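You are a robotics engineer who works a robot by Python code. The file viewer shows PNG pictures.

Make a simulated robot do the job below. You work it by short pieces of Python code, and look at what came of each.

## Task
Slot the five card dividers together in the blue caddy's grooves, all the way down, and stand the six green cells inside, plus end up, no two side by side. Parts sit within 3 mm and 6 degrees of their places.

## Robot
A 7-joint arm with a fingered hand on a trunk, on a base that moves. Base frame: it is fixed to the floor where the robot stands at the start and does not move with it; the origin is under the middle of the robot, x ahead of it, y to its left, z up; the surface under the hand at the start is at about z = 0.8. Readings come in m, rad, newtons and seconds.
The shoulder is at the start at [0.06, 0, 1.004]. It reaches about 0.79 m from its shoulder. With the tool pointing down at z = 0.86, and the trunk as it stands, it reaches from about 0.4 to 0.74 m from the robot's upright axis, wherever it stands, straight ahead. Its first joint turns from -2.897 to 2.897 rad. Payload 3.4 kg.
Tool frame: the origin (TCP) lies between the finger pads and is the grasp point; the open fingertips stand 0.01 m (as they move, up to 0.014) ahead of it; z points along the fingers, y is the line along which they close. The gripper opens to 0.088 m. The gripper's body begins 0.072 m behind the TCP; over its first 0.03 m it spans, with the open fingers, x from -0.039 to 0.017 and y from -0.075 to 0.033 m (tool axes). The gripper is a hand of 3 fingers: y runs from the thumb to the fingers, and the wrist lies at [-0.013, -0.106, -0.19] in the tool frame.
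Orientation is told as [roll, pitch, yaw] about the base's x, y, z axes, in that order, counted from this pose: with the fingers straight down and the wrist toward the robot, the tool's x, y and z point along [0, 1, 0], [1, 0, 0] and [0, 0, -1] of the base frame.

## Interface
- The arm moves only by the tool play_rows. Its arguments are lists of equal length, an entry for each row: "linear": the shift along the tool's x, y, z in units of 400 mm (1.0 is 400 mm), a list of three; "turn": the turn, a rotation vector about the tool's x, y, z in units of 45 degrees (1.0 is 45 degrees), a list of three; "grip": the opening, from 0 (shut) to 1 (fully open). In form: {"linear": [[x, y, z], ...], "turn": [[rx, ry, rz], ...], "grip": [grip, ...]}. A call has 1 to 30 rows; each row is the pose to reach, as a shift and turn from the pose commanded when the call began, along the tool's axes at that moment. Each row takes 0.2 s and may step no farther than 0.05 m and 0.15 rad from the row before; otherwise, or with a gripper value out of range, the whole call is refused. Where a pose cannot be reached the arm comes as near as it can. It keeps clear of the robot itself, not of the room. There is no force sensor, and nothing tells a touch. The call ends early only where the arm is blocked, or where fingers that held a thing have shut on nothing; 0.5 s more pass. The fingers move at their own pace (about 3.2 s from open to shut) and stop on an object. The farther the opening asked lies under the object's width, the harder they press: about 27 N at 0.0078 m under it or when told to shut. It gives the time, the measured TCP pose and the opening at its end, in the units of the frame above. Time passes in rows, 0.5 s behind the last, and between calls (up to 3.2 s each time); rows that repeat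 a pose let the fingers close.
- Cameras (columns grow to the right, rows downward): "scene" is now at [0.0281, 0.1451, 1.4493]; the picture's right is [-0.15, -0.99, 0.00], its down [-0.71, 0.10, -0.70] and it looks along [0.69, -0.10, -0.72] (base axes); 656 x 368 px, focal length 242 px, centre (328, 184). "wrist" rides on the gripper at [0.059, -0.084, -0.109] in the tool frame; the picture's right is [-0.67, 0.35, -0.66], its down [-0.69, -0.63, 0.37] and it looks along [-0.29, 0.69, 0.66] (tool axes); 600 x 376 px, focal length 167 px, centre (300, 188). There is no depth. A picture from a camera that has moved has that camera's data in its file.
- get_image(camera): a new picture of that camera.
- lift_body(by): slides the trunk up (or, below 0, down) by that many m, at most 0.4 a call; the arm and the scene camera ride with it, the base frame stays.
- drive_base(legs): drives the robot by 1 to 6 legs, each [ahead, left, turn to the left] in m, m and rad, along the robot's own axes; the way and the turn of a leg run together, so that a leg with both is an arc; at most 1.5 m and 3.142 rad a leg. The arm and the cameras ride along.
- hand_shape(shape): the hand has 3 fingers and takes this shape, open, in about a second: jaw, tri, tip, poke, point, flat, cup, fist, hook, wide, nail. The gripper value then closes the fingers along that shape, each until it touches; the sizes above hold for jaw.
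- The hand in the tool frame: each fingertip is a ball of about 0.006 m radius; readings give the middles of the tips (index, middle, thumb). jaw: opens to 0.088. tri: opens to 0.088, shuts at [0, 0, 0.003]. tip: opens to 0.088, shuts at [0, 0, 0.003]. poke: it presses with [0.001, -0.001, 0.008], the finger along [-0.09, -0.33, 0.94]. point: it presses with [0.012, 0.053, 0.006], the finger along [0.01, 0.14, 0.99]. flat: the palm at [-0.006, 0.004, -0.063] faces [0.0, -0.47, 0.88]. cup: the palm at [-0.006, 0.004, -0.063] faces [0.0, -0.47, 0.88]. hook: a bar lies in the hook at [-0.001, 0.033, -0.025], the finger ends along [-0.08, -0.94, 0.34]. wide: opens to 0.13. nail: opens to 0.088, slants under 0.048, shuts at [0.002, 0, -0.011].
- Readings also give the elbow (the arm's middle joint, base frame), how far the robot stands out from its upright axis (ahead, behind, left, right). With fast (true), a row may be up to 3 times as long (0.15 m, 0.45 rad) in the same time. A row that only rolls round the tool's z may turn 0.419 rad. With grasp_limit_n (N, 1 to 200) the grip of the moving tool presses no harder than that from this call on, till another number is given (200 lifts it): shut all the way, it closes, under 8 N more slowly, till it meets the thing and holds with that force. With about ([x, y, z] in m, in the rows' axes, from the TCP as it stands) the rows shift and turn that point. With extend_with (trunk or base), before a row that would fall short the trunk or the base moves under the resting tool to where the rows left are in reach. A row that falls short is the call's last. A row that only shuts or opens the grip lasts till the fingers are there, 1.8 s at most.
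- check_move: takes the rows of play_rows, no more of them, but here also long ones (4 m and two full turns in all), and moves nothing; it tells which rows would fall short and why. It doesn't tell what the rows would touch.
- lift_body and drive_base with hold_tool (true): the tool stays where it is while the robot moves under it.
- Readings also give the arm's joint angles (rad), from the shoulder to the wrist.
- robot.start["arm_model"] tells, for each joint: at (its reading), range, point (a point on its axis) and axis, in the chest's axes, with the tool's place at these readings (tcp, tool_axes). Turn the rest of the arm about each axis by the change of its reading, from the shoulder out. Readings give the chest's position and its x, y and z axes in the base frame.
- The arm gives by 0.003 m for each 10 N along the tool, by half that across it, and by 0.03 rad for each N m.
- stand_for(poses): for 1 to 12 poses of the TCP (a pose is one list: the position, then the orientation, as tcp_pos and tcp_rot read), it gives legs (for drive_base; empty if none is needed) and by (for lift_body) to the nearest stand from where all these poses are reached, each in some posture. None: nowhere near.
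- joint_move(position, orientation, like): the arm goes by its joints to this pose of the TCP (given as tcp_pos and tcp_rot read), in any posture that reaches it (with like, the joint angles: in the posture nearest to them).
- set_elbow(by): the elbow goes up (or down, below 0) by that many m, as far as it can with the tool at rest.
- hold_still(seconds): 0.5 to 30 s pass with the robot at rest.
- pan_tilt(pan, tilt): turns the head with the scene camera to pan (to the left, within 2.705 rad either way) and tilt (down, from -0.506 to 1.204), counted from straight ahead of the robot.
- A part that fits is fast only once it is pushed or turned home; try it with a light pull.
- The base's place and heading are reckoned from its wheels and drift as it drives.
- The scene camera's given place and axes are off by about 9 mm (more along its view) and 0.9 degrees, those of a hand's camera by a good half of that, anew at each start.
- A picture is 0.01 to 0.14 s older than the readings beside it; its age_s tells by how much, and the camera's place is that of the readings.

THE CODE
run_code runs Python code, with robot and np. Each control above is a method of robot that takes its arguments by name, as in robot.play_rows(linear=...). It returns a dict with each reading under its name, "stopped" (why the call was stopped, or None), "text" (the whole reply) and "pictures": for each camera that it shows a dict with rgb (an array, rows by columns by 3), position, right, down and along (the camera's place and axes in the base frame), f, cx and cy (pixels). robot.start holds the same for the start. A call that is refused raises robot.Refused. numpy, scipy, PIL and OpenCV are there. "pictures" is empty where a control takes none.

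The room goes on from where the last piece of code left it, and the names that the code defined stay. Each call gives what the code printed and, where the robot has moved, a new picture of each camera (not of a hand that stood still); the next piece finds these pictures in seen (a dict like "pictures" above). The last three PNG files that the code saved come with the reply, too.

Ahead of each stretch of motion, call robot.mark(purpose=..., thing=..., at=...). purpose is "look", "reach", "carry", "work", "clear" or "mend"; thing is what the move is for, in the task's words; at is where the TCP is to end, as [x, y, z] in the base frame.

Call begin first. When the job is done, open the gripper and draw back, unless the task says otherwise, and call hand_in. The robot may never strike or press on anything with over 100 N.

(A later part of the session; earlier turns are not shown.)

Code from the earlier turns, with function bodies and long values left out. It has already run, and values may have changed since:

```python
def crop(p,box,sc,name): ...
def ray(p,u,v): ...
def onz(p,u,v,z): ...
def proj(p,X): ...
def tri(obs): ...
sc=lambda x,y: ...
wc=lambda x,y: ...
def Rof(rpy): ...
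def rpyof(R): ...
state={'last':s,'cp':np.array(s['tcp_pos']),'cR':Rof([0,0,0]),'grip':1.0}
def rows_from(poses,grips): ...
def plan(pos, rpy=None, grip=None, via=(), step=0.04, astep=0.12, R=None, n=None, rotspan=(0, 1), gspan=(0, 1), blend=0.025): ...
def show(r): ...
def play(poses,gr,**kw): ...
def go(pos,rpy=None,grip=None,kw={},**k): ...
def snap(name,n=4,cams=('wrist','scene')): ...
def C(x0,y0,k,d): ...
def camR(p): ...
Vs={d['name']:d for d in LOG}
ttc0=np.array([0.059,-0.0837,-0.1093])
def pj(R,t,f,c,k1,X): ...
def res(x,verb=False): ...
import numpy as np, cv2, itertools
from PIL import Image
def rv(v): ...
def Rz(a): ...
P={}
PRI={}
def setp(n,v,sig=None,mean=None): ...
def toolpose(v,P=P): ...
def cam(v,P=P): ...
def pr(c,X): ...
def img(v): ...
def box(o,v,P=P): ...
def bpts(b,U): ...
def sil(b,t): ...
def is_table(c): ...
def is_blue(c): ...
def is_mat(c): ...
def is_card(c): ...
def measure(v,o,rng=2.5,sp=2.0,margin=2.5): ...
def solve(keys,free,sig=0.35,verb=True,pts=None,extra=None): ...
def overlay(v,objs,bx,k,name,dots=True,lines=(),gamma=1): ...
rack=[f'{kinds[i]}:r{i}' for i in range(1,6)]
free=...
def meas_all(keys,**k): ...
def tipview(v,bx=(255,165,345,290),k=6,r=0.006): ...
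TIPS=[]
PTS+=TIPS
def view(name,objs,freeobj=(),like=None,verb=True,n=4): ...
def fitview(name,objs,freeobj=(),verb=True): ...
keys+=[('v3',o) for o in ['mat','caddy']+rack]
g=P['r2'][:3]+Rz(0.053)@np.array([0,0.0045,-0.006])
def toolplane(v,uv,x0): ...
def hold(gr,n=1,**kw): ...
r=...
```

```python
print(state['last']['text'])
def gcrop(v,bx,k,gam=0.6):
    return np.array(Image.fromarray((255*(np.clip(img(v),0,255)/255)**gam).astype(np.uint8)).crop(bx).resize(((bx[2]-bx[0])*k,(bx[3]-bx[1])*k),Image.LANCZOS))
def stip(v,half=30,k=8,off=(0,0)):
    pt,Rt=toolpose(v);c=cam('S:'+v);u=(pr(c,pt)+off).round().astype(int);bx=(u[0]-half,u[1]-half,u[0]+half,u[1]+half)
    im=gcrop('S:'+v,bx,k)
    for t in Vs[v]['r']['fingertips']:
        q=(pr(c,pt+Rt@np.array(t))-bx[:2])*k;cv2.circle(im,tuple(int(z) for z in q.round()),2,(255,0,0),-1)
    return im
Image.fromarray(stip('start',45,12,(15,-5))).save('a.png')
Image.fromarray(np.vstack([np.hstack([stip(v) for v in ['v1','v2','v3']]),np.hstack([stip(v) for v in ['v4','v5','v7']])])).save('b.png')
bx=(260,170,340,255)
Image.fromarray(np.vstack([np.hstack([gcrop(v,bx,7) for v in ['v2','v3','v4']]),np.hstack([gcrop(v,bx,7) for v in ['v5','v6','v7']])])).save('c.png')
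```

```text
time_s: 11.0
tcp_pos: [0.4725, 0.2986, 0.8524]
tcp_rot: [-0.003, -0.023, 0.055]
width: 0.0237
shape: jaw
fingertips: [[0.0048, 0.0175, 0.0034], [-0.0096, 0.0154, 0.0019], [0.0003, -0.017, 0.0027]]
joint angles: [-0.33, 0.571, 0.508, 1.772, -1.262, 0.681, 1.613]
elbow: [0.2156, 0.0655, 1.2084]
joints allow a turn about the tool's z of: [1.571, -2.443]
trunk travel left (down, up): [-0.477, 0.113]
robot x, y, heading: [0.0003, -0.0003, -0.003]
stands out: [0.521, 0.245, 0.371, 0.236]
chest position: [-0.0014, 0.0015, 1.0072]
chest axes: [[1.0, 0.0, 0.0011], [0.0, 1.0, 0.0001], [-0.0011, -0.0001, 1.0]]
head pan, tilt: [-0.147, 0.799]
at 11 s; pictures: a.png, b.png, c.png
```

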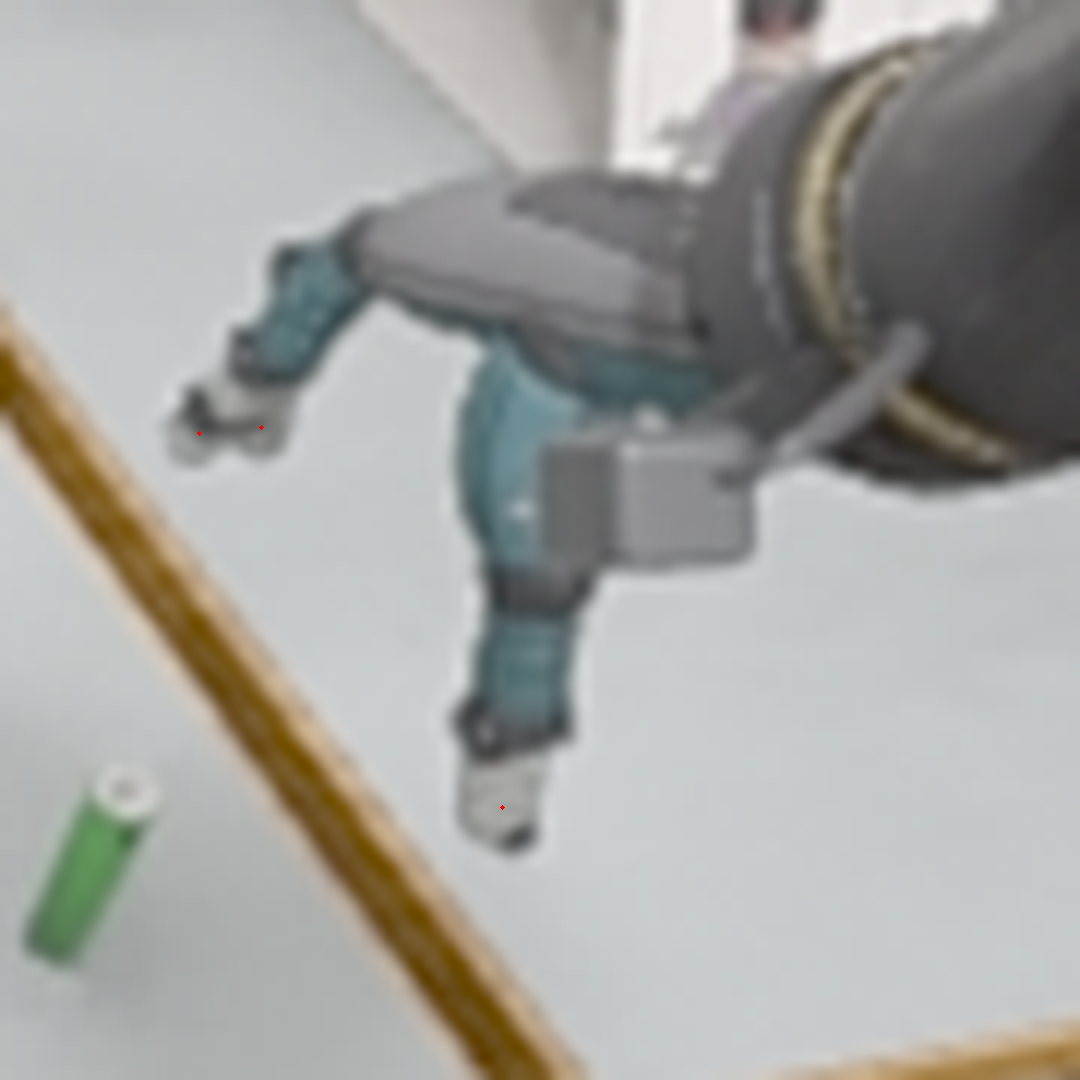

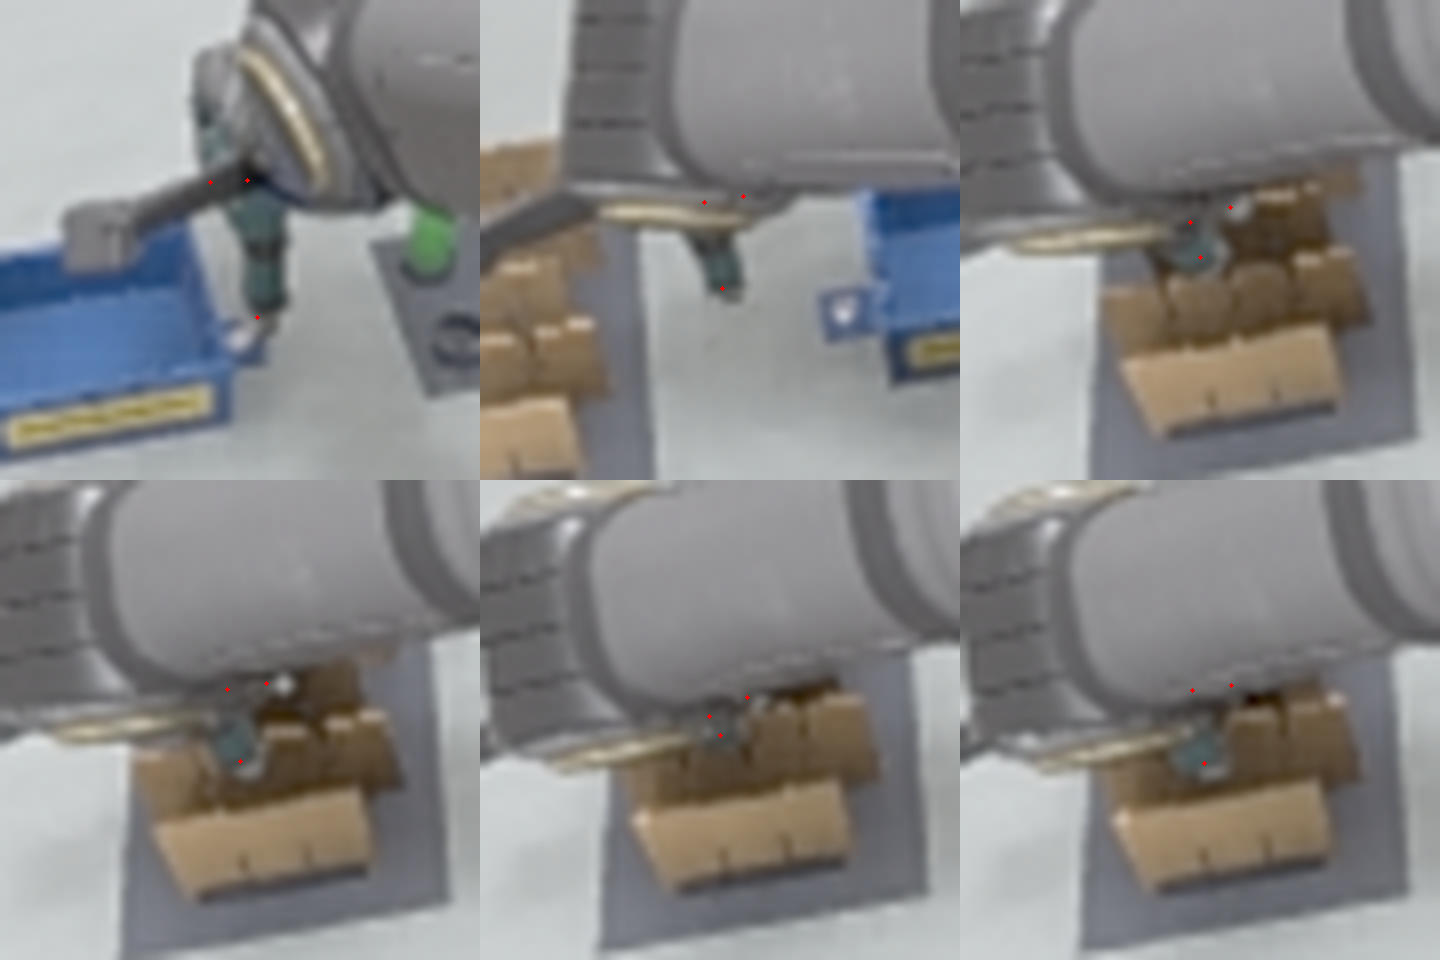

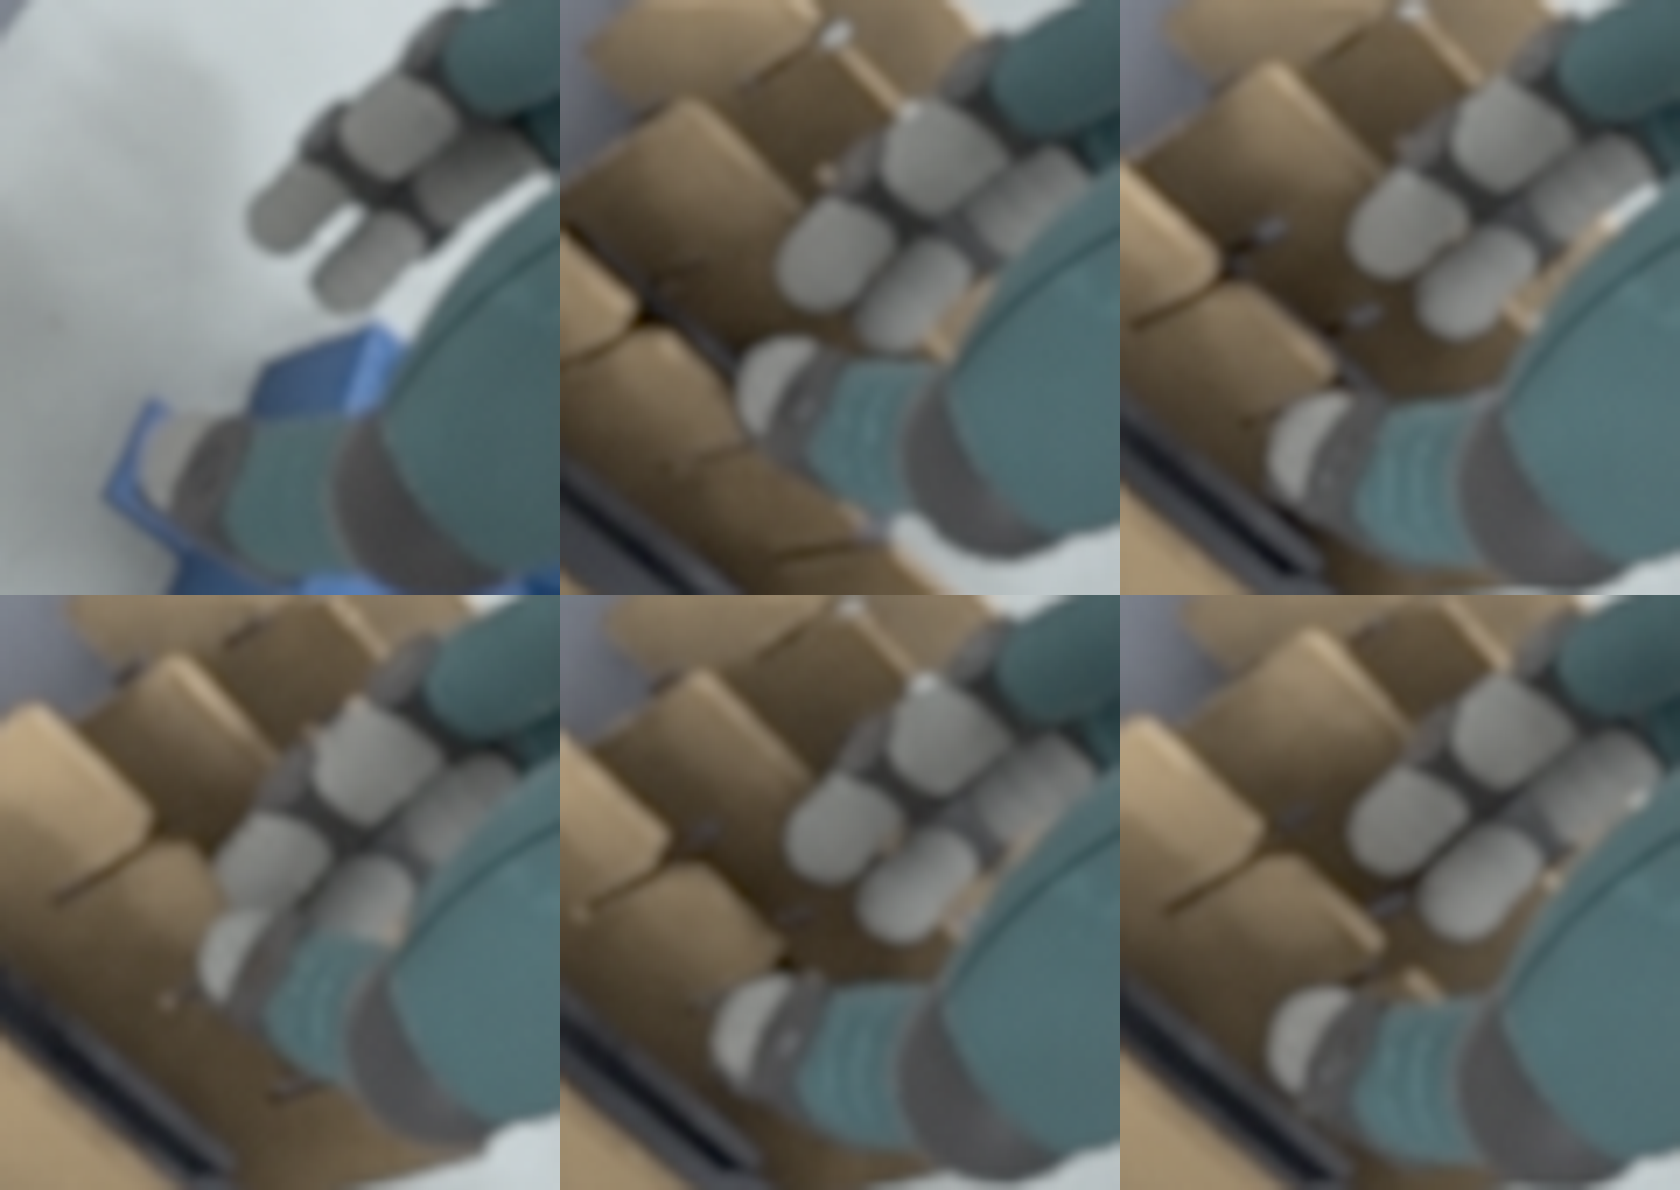

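```python
he0=P['he_t'].copy();u=(ttc0+he0-np.array([0,0.01,0.003]));u/=np.linalg.norm(u)
rows=[]
for d in (0,0.009):
    P['he_t']=he0+u*d
    rows.append(np.hstack([tipview(v,(255,165,335,290),5) for v in ['start','v1','v2','v6']]))
    print(d,[ (pr(cam(v),fn(P))-uv).round(1).tolist() for v,fn,uv,sg in TIPS])
P['he_t']=he0
Image.fromarray(np.vstack(rows)).save('a.png')
import copy
Pk=copy.deepcopy(P);PRI['df']=(np.zeros(1),np.ones(1)*10);PRI['dc']=(np.zeros(2),np.ones(2)*5)
solve(keys,free)
for k in Pk:P[k]=Pk[k]
PRI['df']=(np.zeros(1),np.ones(1)*.1);PRI['dc']=(np.zeros(2),np.ones(2)*.3)
```

```text
start [0.0049, 0.0488, 0.0016] [310.2 182.8]
start [-0.0092, 0.0501, 0.0032] [317.7 191.3]
start [0.0, -0.0501, 0.0013] [270.4 274.3]
v1 [0.0053, 0.0333, 0.0028] [304.5 192.1]
v1 [-0.0083, 0.0328, 0.0034] [312.4 201.3]
v1 [0.0004, -0.0321, 0.0026] [280.3 251.1]
v2 [0.0057, 0.0213, 0.0037] [299.5 200. ]
v2 [-0.0087, 0.0207, 0.0024] [309.7 209.5]
v2 [0.0001, -0.0209, 0.0016] [287.2 239. ]
v6 [0.0048, 0.0155, 0.0028] [298.6 204.5]
v6 [-0.009, 0.0156, 0.0032] [307.7 213.7]
v6 [0.0006, -0.0161, 0.0024] [288.6 233.9]
0 [[0.4, 0.2], [-0.1, 0.1], [-0.1, 0.1], [0.1, -0.0], [-0.2, -0.2], [0.3, -0.1], [-0.4, -0.6], [0.5, 0.2], [-0.4, -0.0]]
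start [0.0049, 0.0488, 0.0016] [309.7 184.2]
start [-0.0092, 0.0501, 0.0032] [316.9 192.2]
start [0.0, -0.0501, 0.0013] [272.5 269.9]
v1 [0.0053, 0.0333, 0.0028] [304.2 193.1]
v1 [-0.0083, 0.0328, 0.0034] [311.8 201.8]
v1 [0.0004, -0.0321, 0.0026] [281.5 248.6]
v2 [0.0057, 0.0213, 0.0037] [299.5 200.6]
v2 [-0.0087, 0.0207, 0.0024] [309.2 209.7]
v2 [0.0001, -0.0209, 0.0016] [288.  237.3]
v6 [0.0048, 0.0155, 0.0028] [298.6 204.9]
v6 [-0.009, 0.0156, 0.0032] [307.3 213.6]
v6 [0.0006, -0.0161, 0.0024] [289.3 232.6]
0.009 [[-0.1, 1.5], [-0.9, 1.1], [2.0, -4.3], [-0.1, 0.9], [-0.9, 0.3], [1.5, -2.6], [-0.3, -0.0], [0.0, 0.3], [0.3, -1.7]]
   start caddy 78 mean 0.01 rms 0.24;   start mat 74 mean 0.01 rms 0.09;   start tray 71 mean 0.05 rms 0.08;   v1 caddy 104 mean -0.10 rms 0.24;   v1 mat 114 mean -0.02 rms 0.09;   v1 tray 62 mean -0.20 rms 0.47;   v2 caddy 42 mean 0.07 rms 0.12;   v2 mat 195 mean 0.01 rms 0.09;   v2 tray 64 mean -0.03 rms 0.12;   S:start caddy 28 mean 0.25 rms 0.15;   S:start mat 54 mean 0.05 rms 0.11;   S:start tray 45 mean 0.04 rms 0.14;   v1 K:r1 20 mean -0.05 rms 0.16;   v1 L:r2 40 mean 0.02 rms 0.17;   v1 K:r3 25 mean 0.01 rms 0.08;   v1 L:r4 11 mean 0.06 rms 0.12;   v1 K:r5 46 mean 0.09 rms 0.26;   v2 K:r1 72 mean -0.07 rms 0.11;   v2 L:r2 52 mean 0.11 rms 0.32;   v2 K:r3 22 mean -0.03 rms 0.12;   v2 L:r4 34 mean -0.02 rms 0.16;   v2 K:r5 46 mean 0.23 rms 0.37;   v3 mat 152 mean 0.02 rms 0.10;   v3 caddy 56 mean 0.02 rms 0.23;   v3 K:r1 43 mean 0.10 rms 0.26;   v3 L:r2 21 mean 0.09 rms 0.16;   v3 K:r3 3 mean -0.18 rms 0.06;   v3 L:r4 16 mean -0.14 rms 0.25;   v3 K:r5 23 mean 0.37 rms 0.58;cost 120.9 it 2
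he_r [ -5.7 -11.4  -1.1] +- [2.4 2.3 1.5]
df [97.7] +- [503.8]
dc [ 30.1 397.4] +- [435.7 570.6]
scam [ -4.4  -6.2 -18.9   4.2   1.5   9.8] +- [3.2 3.5 3.2 5.5 4.3 1.9]
v_start [ 0.  -0.   0.1  0.5  1.1 -1. ] +- [0.6 0.6 0.6 1.  1.1 0.9]
v_v1 [ 3.6 -1.7  0.3  2.5  2.1 -0.2] +- [0.4 0.4 0.4 0.9 1.  0.8]
v_v2 [-0.7  1.4 -1.2  0.3 -1.  -0.9] +- [0.4 0.4 0.4 0.8 1.  0.8]
zt [797.8] +- [1.]
cad [501.6  96.3  48.8] +- [0.9 0.6 2.5]
cadD [75.9 98.4 37.3] +- [0.2 0.2 0.2]
mat [501.7 296.1  50.8 169.7 119.4   2.4] +- [0.9 0.6 2.2 0.5 0.3 0.3]
tray [511.3 -93.2  50.8  83.3 123.2   2. ] +- [1.1 0.8 2.7 0.4 0.4 0.3]
cardD [92.2 69.8 48.9  2.3] +- [0.2 0.2 0.3 0.1]
r1 [ 4.379e+02  2.928e+02  8.493e+02 -1.000e-01  3.300e+00  5.450e+01] +- [0.7 0.7 0.9 1.8 4.7 2.4]
r2 [470.3 294.7 849.1  -1.5   9.   54.6] +- [0.8 0.7 0.9 1.8 5.8 2.5]
r3 [ 5.020e+02  2.963e+02  8.491e+02  2.000e-01 -5.700e+00  5.510e+01] +- [0.8 0.7 1.  2.  6.9 3.1]
r4 [ 5.343e+02  2.976e+02  8.490e+02 -4.000e-01  1.420e+01  5.590e+01] +- [ 0.9  0.7  0.9  1.8 11.1  3.6]
r5 [565.8 299.9 849.1  -0.9  -6.8  45.7] +- [ 0.9  0.7  0.9  1.9 11.1  4.5]
c1 [530.9 -49.8 865.7] +- [1.2 1.  1.1]
c2 [533.5 -91.4 865.1] +- [1.2 1.  1.1]
c3 [ 515.4 -184.5  860.8] +- [1.4 1.3 1.3]
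c4 [ 463.9 -263.6  861.4] +- [1.3 1.4 1.2]
c5 [ 442.1 -177.9  861.6] +- [1.1 1.1 1.2]
c6 [ 419.9 -131.5  861.3] +- [1.  1.  1.1]
he_t [ 0.9 -1.  -2. ] +- [0.6 0.7 0.9]
v_v3 [ 1.5 -0.  -2.1 -2.6  4.  -1.2] +- [0.5 0.5 0.4 0.9 1.  0.8]
at 11 s; pictures: a.png
```

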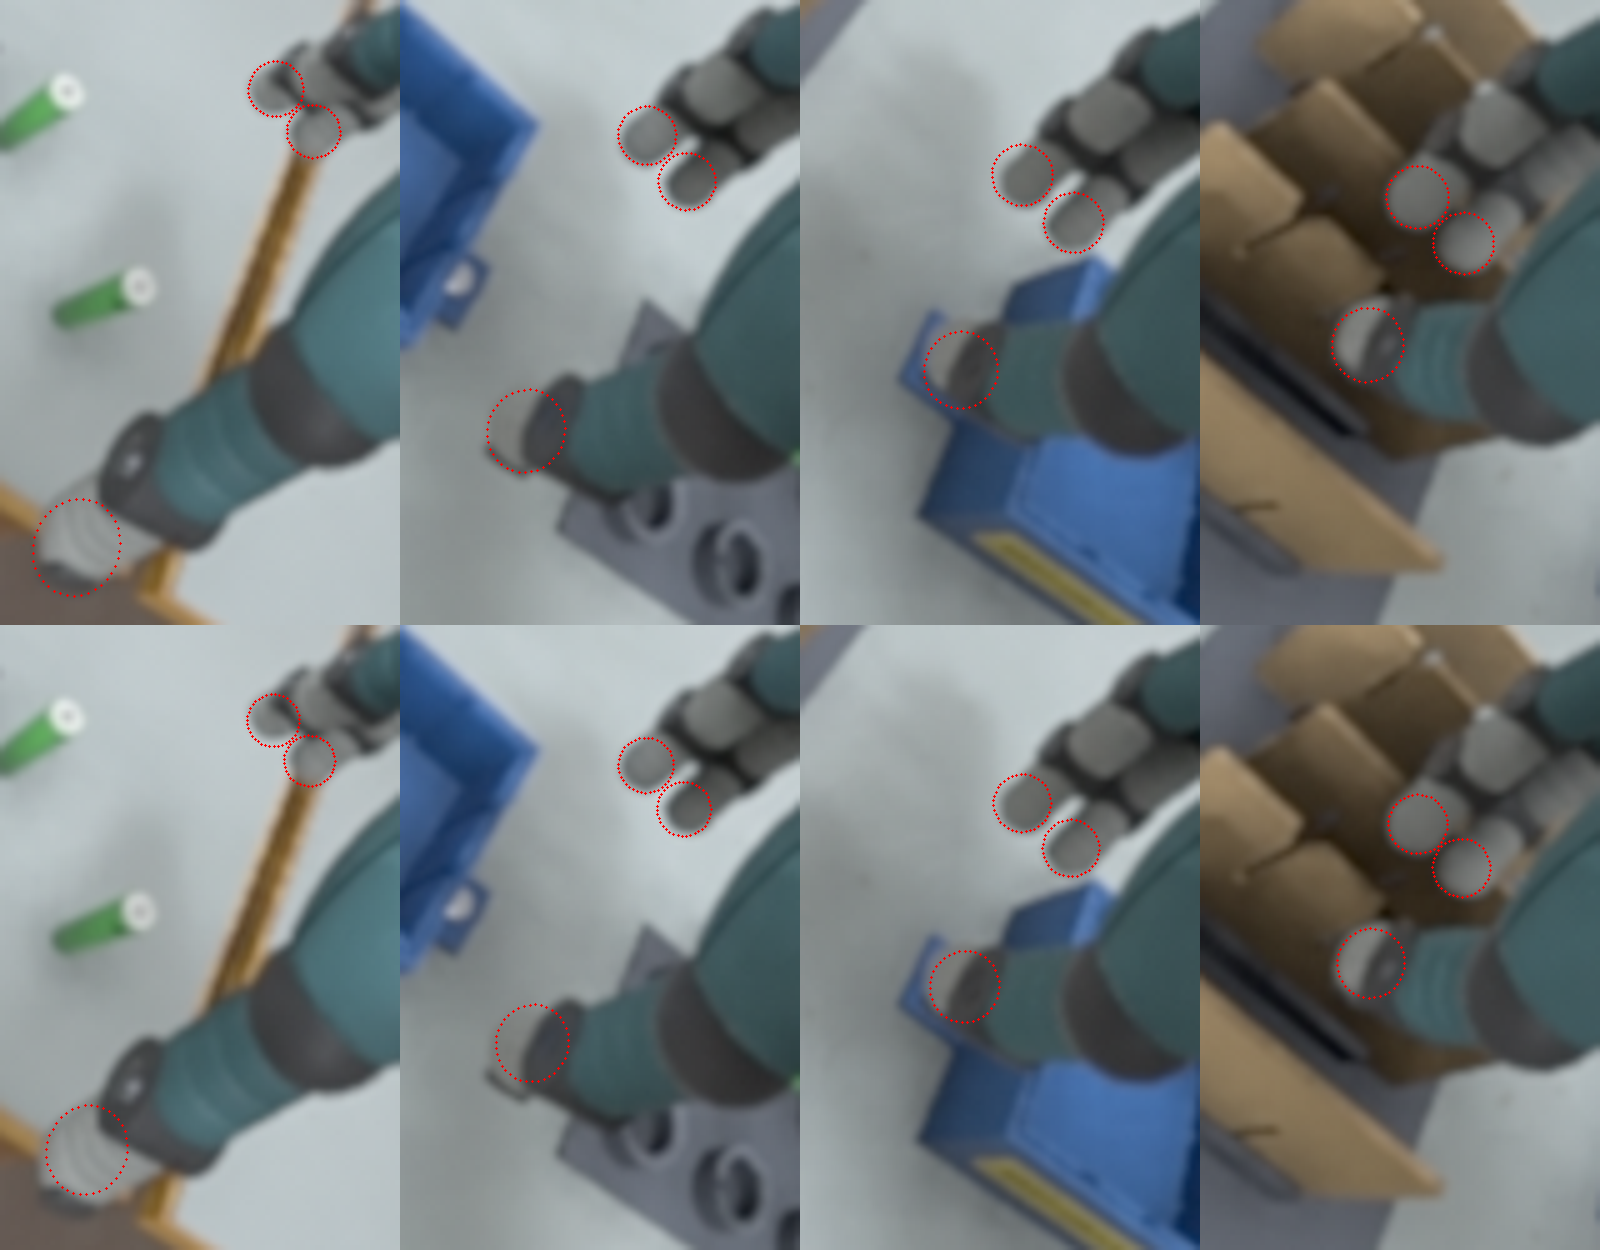

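```python
PTS[:]=[p for p in PTS if not any(p is t for t in TIPS[2::3])]
setp('he_t',he0+u*0.008,0.0015);setp('zt',P['zt'],0.02,0.8)
keys+=[('v4',o) for o in ['mat','caddy']+rack];free.append('v_v4')
solve(keys,free,verb=False);solve(keys,free,verb=False)
for n in ['he_t','he_r','zt','cad','cadD','mat','cardD','r1','r2','r3','r4','r5','scam']: print(n,(P[n]*1e3).round(1))
g=P['r2'][:3]+Rz(0.053)@np.array([0,0.0045,-0.006]);print(g)
robot.mark(purpose='mend',thing='first long card divider',at=g.tolist())
r=go(g+[0,0.001,0.0014],via=[[0.4685,0.301,0.8515]],n=3)
if abs(r['tcp_pos'][2]-g[2])<0.0025 and abs(r['tcp_rot'][1])<0.009:
    robot.mark(purpose='reach',thing='first long card divider',at=g.tolist())
    r=hold(0.0,2)
view('v8',['mat','caddy','K:r1','L:r4','K:r5'])
print(toolpose('v8')[0],g)
overlay('v8',rack+['mat'],(180,130,380,330),6,'a.png',gamma=0.7)
```

```text
he_t [ 3.4 -5.  -6.8]
he_r [ -6.1 -12.3  -1. ]
zt [802.2]
cad [496.9  98.6  48.2]
cadD [75.9 98.4 37.3]
mat [497.1 298.5  49.8 169.5 119.5   2.5]
cardD [92.3 69.9 49.1  2.3]
r1 [4.335e+02 2.953e+02 8.538e+02 3.000e-01 4.100e+00 5.330e+01]
r2 [465.8 297.2 853.7  -1.3   7.   54.4]
r3 [ 4.975e+02  2.987e+02  8.537e+02  4.000e-01 -5.300e+00  5.430e+01]
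r4 [ 5.297e+02  3.001e+02  8.537e+02 -5.000e-01  9.200e+00  5.490e+01]
r5 [560.7 301.  854.1  -1.9  21.8  43.7]
scam [ -7.8  -4.2 -13.1   1.7   1.5  10.2]
[0.46552544 0.30168117 0.84774555]
t 12.0 stopped None pos [0.4688, 0.2996, 0.8529] rot [-0.004, -0.014, 0.051] w 0.0228 cmd [0.4655 0.3027 0.8491] [0.    0.    0.053]
   tips [[0.0048, 0.0175, 0.0034], [-0.0093, 0.018, 0.0043], [0.0003, -0.017, 0.0027]] q [-0.33, 0.56, 0.515, 1.78, -1.248, 0.688, 1.609] chest [-0.001, 0.0015, 1.007]
reading-cmd [  1.7  -2.3   3.   -3.3 -14.2  -2. ]
   v8 mat 145 mean 0.01 rms 0.09;   v8 caddy 66 mean -0.01 rms 0.19;   v8 K:r1 38 mean 0.08 rms 0.24;   v8 L:r4 15 mean -0.04 rms 0.18;   v8 K:r5 20 mean 0.04 rms 0.14;cost 16.3 it 1
v_v8 [  2.   -2.8   3.8  -0.5 -12.5  -1.6] +- [0.  0.  0.1 0.6 0.8 0.4]
[0.46751043 0.29983849 0.85289818] [0.46552544 0.30168117 0.84774555]
at 12 s; pictures: scene, wrist, a.png
```

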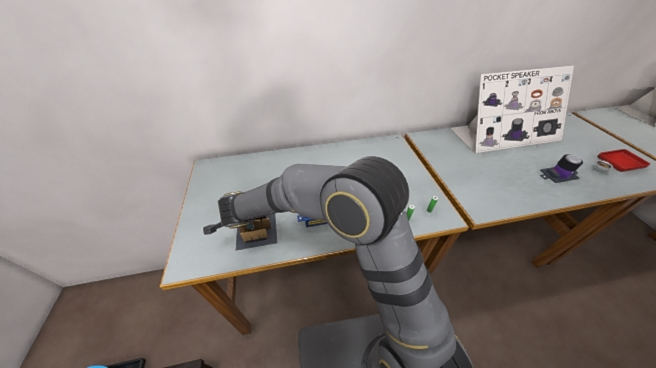

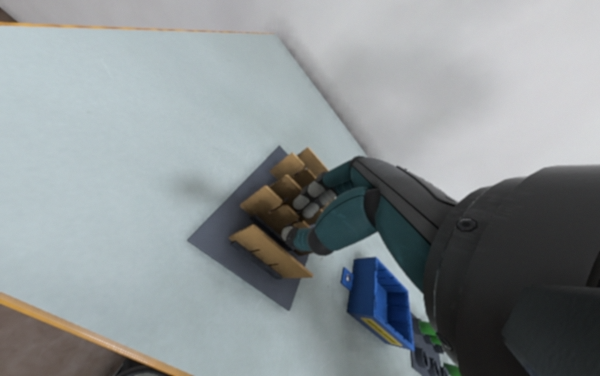

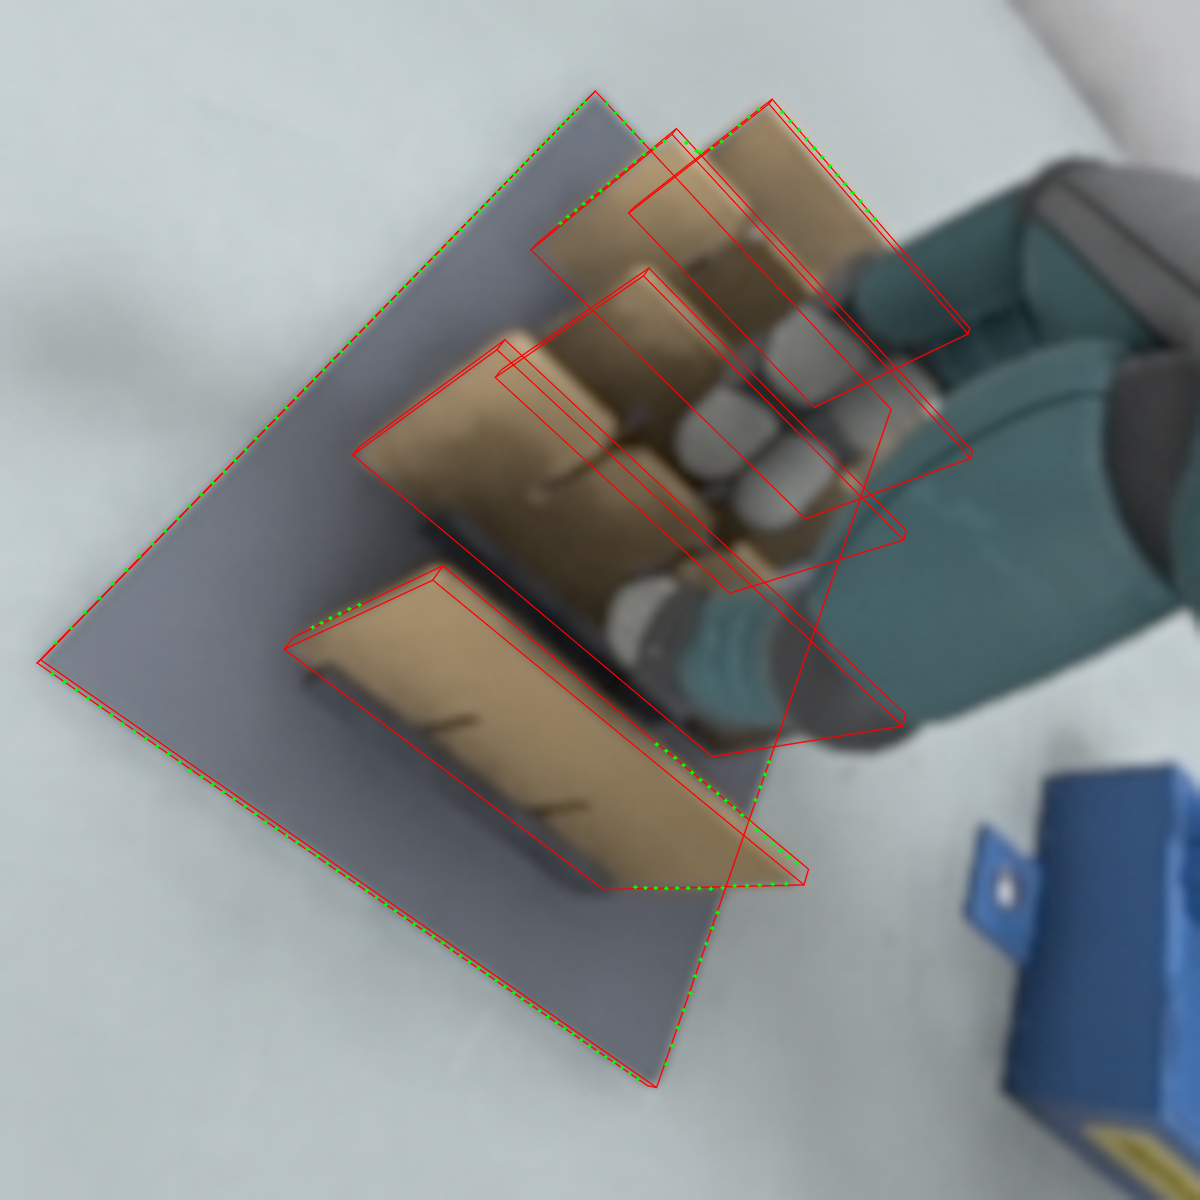

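```python
robot.mark(purpose='mend',thing='first long card divider',at=[0.465,0.3035,0.860])
ps,gs=plan([0.465,0.3035,0.860],n=2)
r=play(ps+[ps[-1]],gs+[0.14])
view('v9',['mat','caddy','K:r1','L:r4','K:r5'])
print(toolpose('v9')[0],g)
overlay('v9',rack+['mat'],(180,130,380,330),6,'a.png',gamma=0.7)
```

```text
t 14.1 stopped None pos [0.4654, 0.3015, 0.8583] rot [-0.002, 0.002, 0.054] w 0.0099 cmd [0.465  0.3035 0.86  ] [0.    0.    0.053]
   tips [[0.0052, 0.0101, 0.0029], [-0.0081, 0.0116, 0.0037], [0.0004, -0.012, 0.0031]] q [-0.318, 0.552, 0.532, 1.77, -1.204, 0.696, 1.564] chest [-0.0001, 0.0003, 1.006]
reading-cmd [ 0.8 -1.8 -1.3 -2.1  1.9  1. ]
   v9 mat 142 mean 0.01 rms 0.11;   v9 caddy 62 mean 0.02 rms 0.11;   v9 K:r1 37 mean -0.02 rms 0.27;   v9 L:r4 14 mean -0.09 rms 0.15;   v9 K:r5 19 mean 0.06 rms 0.12;cost 17.5 it 1
v_v9 [ 1.2 -1.6 -1.8  0.5  2.8  1.3] +- [0.1 0.1 0.1 0.6 0.9 0.4]
[0.46616408 0.30187782 0.85819822] [0.46552544 0.30168117 0.84774555]
at 14 s; pictures: scene, wrist, a.png
```

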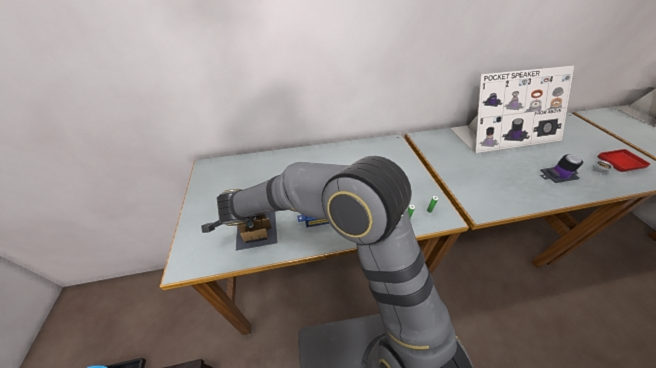

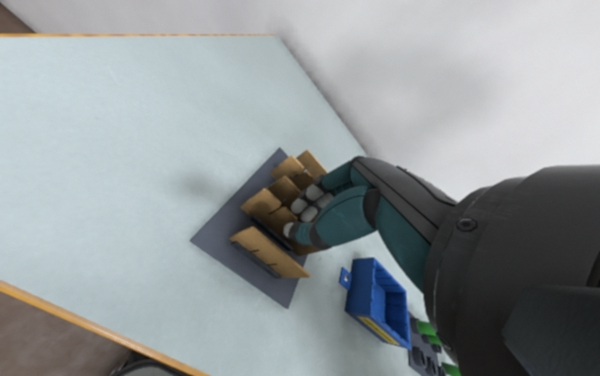

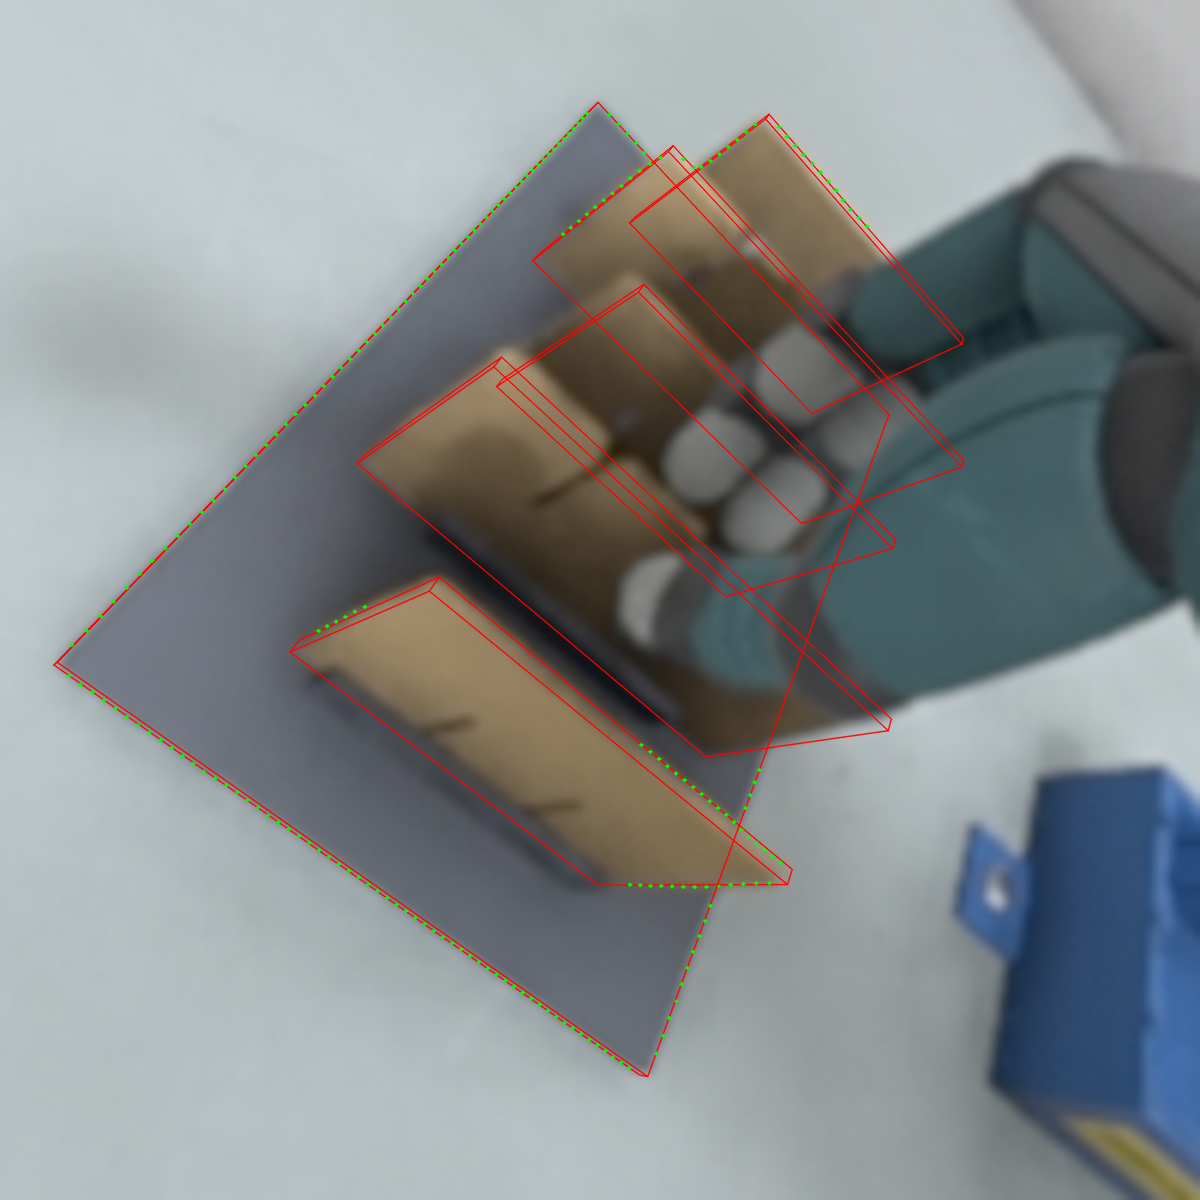

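```python
robot.mark(purpose='reach',thing='first long card divider',at=[0.465,0.302,0.8495])
r=go([0.4643,0.3035,0.851],n=2)
if abs(r['tcp_pos'][2]-0.8492)<0.0025 and abs(r['tcp_rot'][1])<0.007:
    r=hold(0.0,2)
view('v10',['mat','caddy','K:r1','L:r4','K:r5'])
print(toolpose('v10')[0],g)
overlay('v10',rack+['mat'],(180,130,380,330),6,'a.png',gamma=0.7)
```

```text
t 15.1 stopped None pos [0.4657, 0.303, 0.8489] rot [-0.002, 0.002, 0.054] w 0.0106 cmd [0.4643 0.3035 0.851 ] [0.    0.    0.053]
   tips [[0.0052, 0.0101, 0.0029], [-0.0084, 0.0115, 0.0027], [0.0004, -0.012, 0.0031]] q [-0.333, 0.569, 0.518, 1.775, -1.232, 0.688, 1.597] chest [-0.0001, 0.0003, 1.006]
t 16.3 stopped None pos [0.4655, 0.3025, 0.849] rot [-0.002, 0.0, 0.053] w 0.0 cmd [0.4643 0.3035 0.851 ] [0.    0.    0.053]
   tips [[0.0053, 0.0049, 0.0028], [-0.0083, 0.0059, 0.004], [-0.0008, -0.0034, 0.0027]] q [-0.333, 0.565, 0.517, 1.778, -1.232, 0.686, 1.599] chest [-0.0001, 0.0003, 1.006]
reading-cmd [ 1.1 -1.2 -1.5 -2.  -0.1  0. ]
   v10 mat 143 mean 0.01 rms 0.10;   v10 caddy 63 mean 0.01 rms 0.12;   v10 K:r1 37 mean 0.01 rms 0.33;   v10 L:r4 15 mean -0.02 rms 0.18;   v10 K:r5 19 mean 0.07 rms 0.15;cost 18.3 it 1
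v_v10 [ 0.4 -1.2 -1.4  0.8  2.2  1.4] +- [0.  0.  0.1 0.6 0.9 0.4]
[0.46474313 0.30231996 0.84960072] [0.46552544 0.30168117 0.84774555]
at 16 s; pictures: scene, wrist, a.png
```

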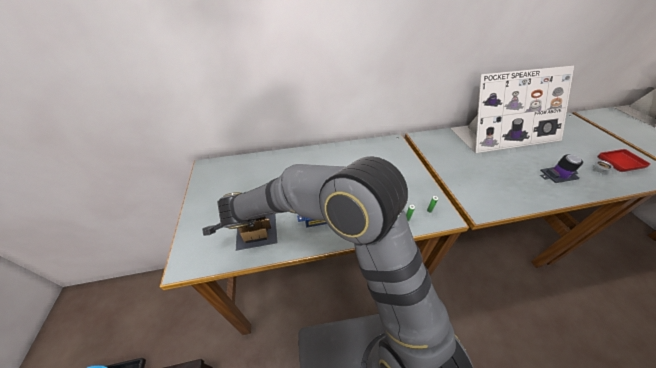

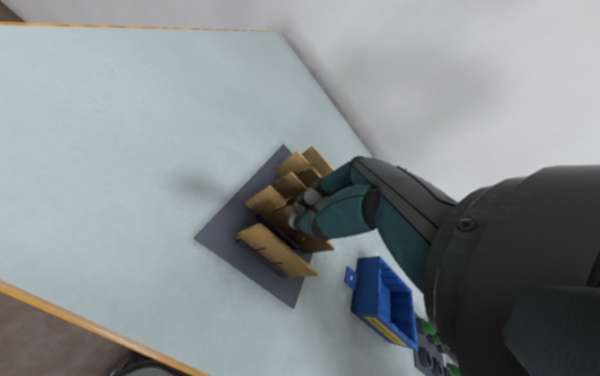

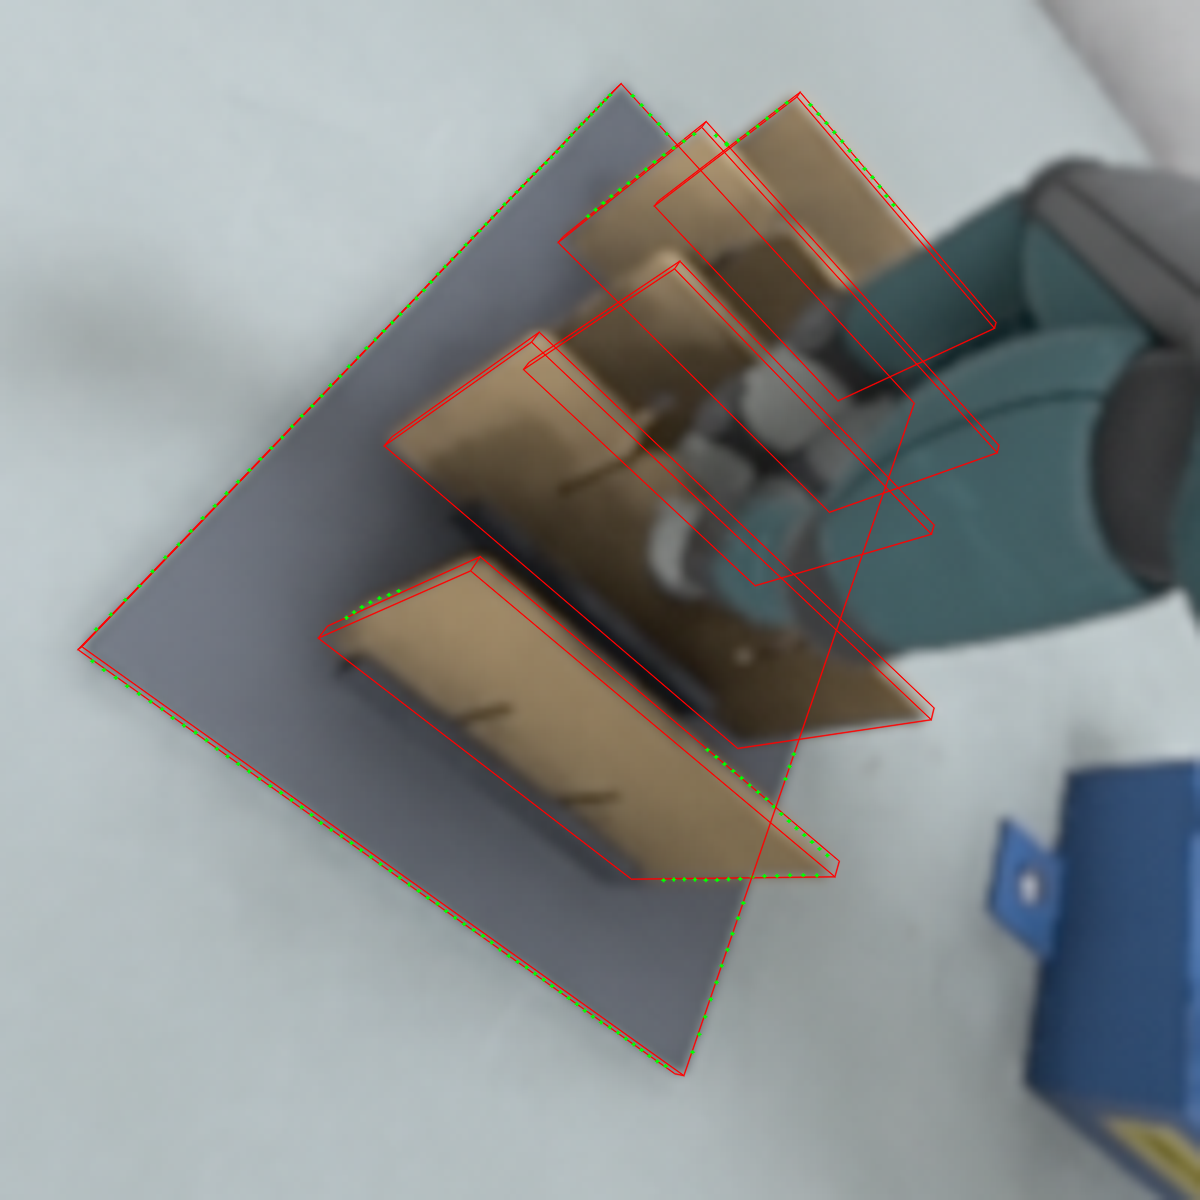

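```python
def cadpt(x,y,z,P=P): return np.array([P['cad'][0],P['cad'][1],P['zt'][0]])+Rz(P['cad'][2])@np.array([x,y,z])
tg=cadpt(-0.011-0.001,0.005,0.0373+0.007+0.045)
robot.mark(purpose='carry',thing='first long card divider',at=cadpt(-0.012,0.005,0.048).tolist())
c0=state['cp']
r=go(tg+[-0.0005,0.0005,0.0015],[0,0,0.048],via=[c0+[0,0,0.05],[tg[0]-0.003,tg[1]+0.04,0.903]],step=0.025,blend=0.03)
setp('h_a',[0.001,-0.005,0.0042,0,0,0],[0.002,0.002,0.002,0.05,0.08,0.05])
view('a1',['caddy','tray','mat','L:h_a'],['h_a'])
overlay('a1',['L:h_a','caddy'],(200,160,370,330),7,'a.png',gamma=0.7)
```

```text
t 19.4 stopped None pos [0.4833, 0.1017, 0.8903] rot [-0.001, 0.0, 0.046] w 0.0 cmd [0.4842 0.1035 0.893 ] [0.    0.    0.048]
   tips [[0.0053, 0.0049, 0.0028], [-0.0094, 0.0063, 0.0029], [-0.0008, -0.0034, 0.0027]] q [0.265, 0.175, 0.555, 2.138, -0.801, 0.3, 0.913] chest [-0.0002, 0.0001, 1.0065]
reading-cmd [-1.1 -1.7 -1.7 -1.  -0.  -2. ]
   a1 caddy 48 mean -0.14 rms 0.13;   a1 tray 70 mean -0.11 rms 0.23;   a1 mat 154 mean -0.02 rms 0.10;   a1 L:h_a 59 mean 0.00 rms 0.22;cost 23.7 it 2
v_a1 [-0.8 -0.5 -1.9  1.5 -0.4 -1.7] +- [0.1 0.1 0.1 0.4 1.  0.3]
h_a [ 0.9 -5.2  4.1 22.1 26.5 -6.4] +- [0.7 0.2 0.8 6.9 7.6 4.7]
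at 19 s; pictures: scene, wrist, a.png
```

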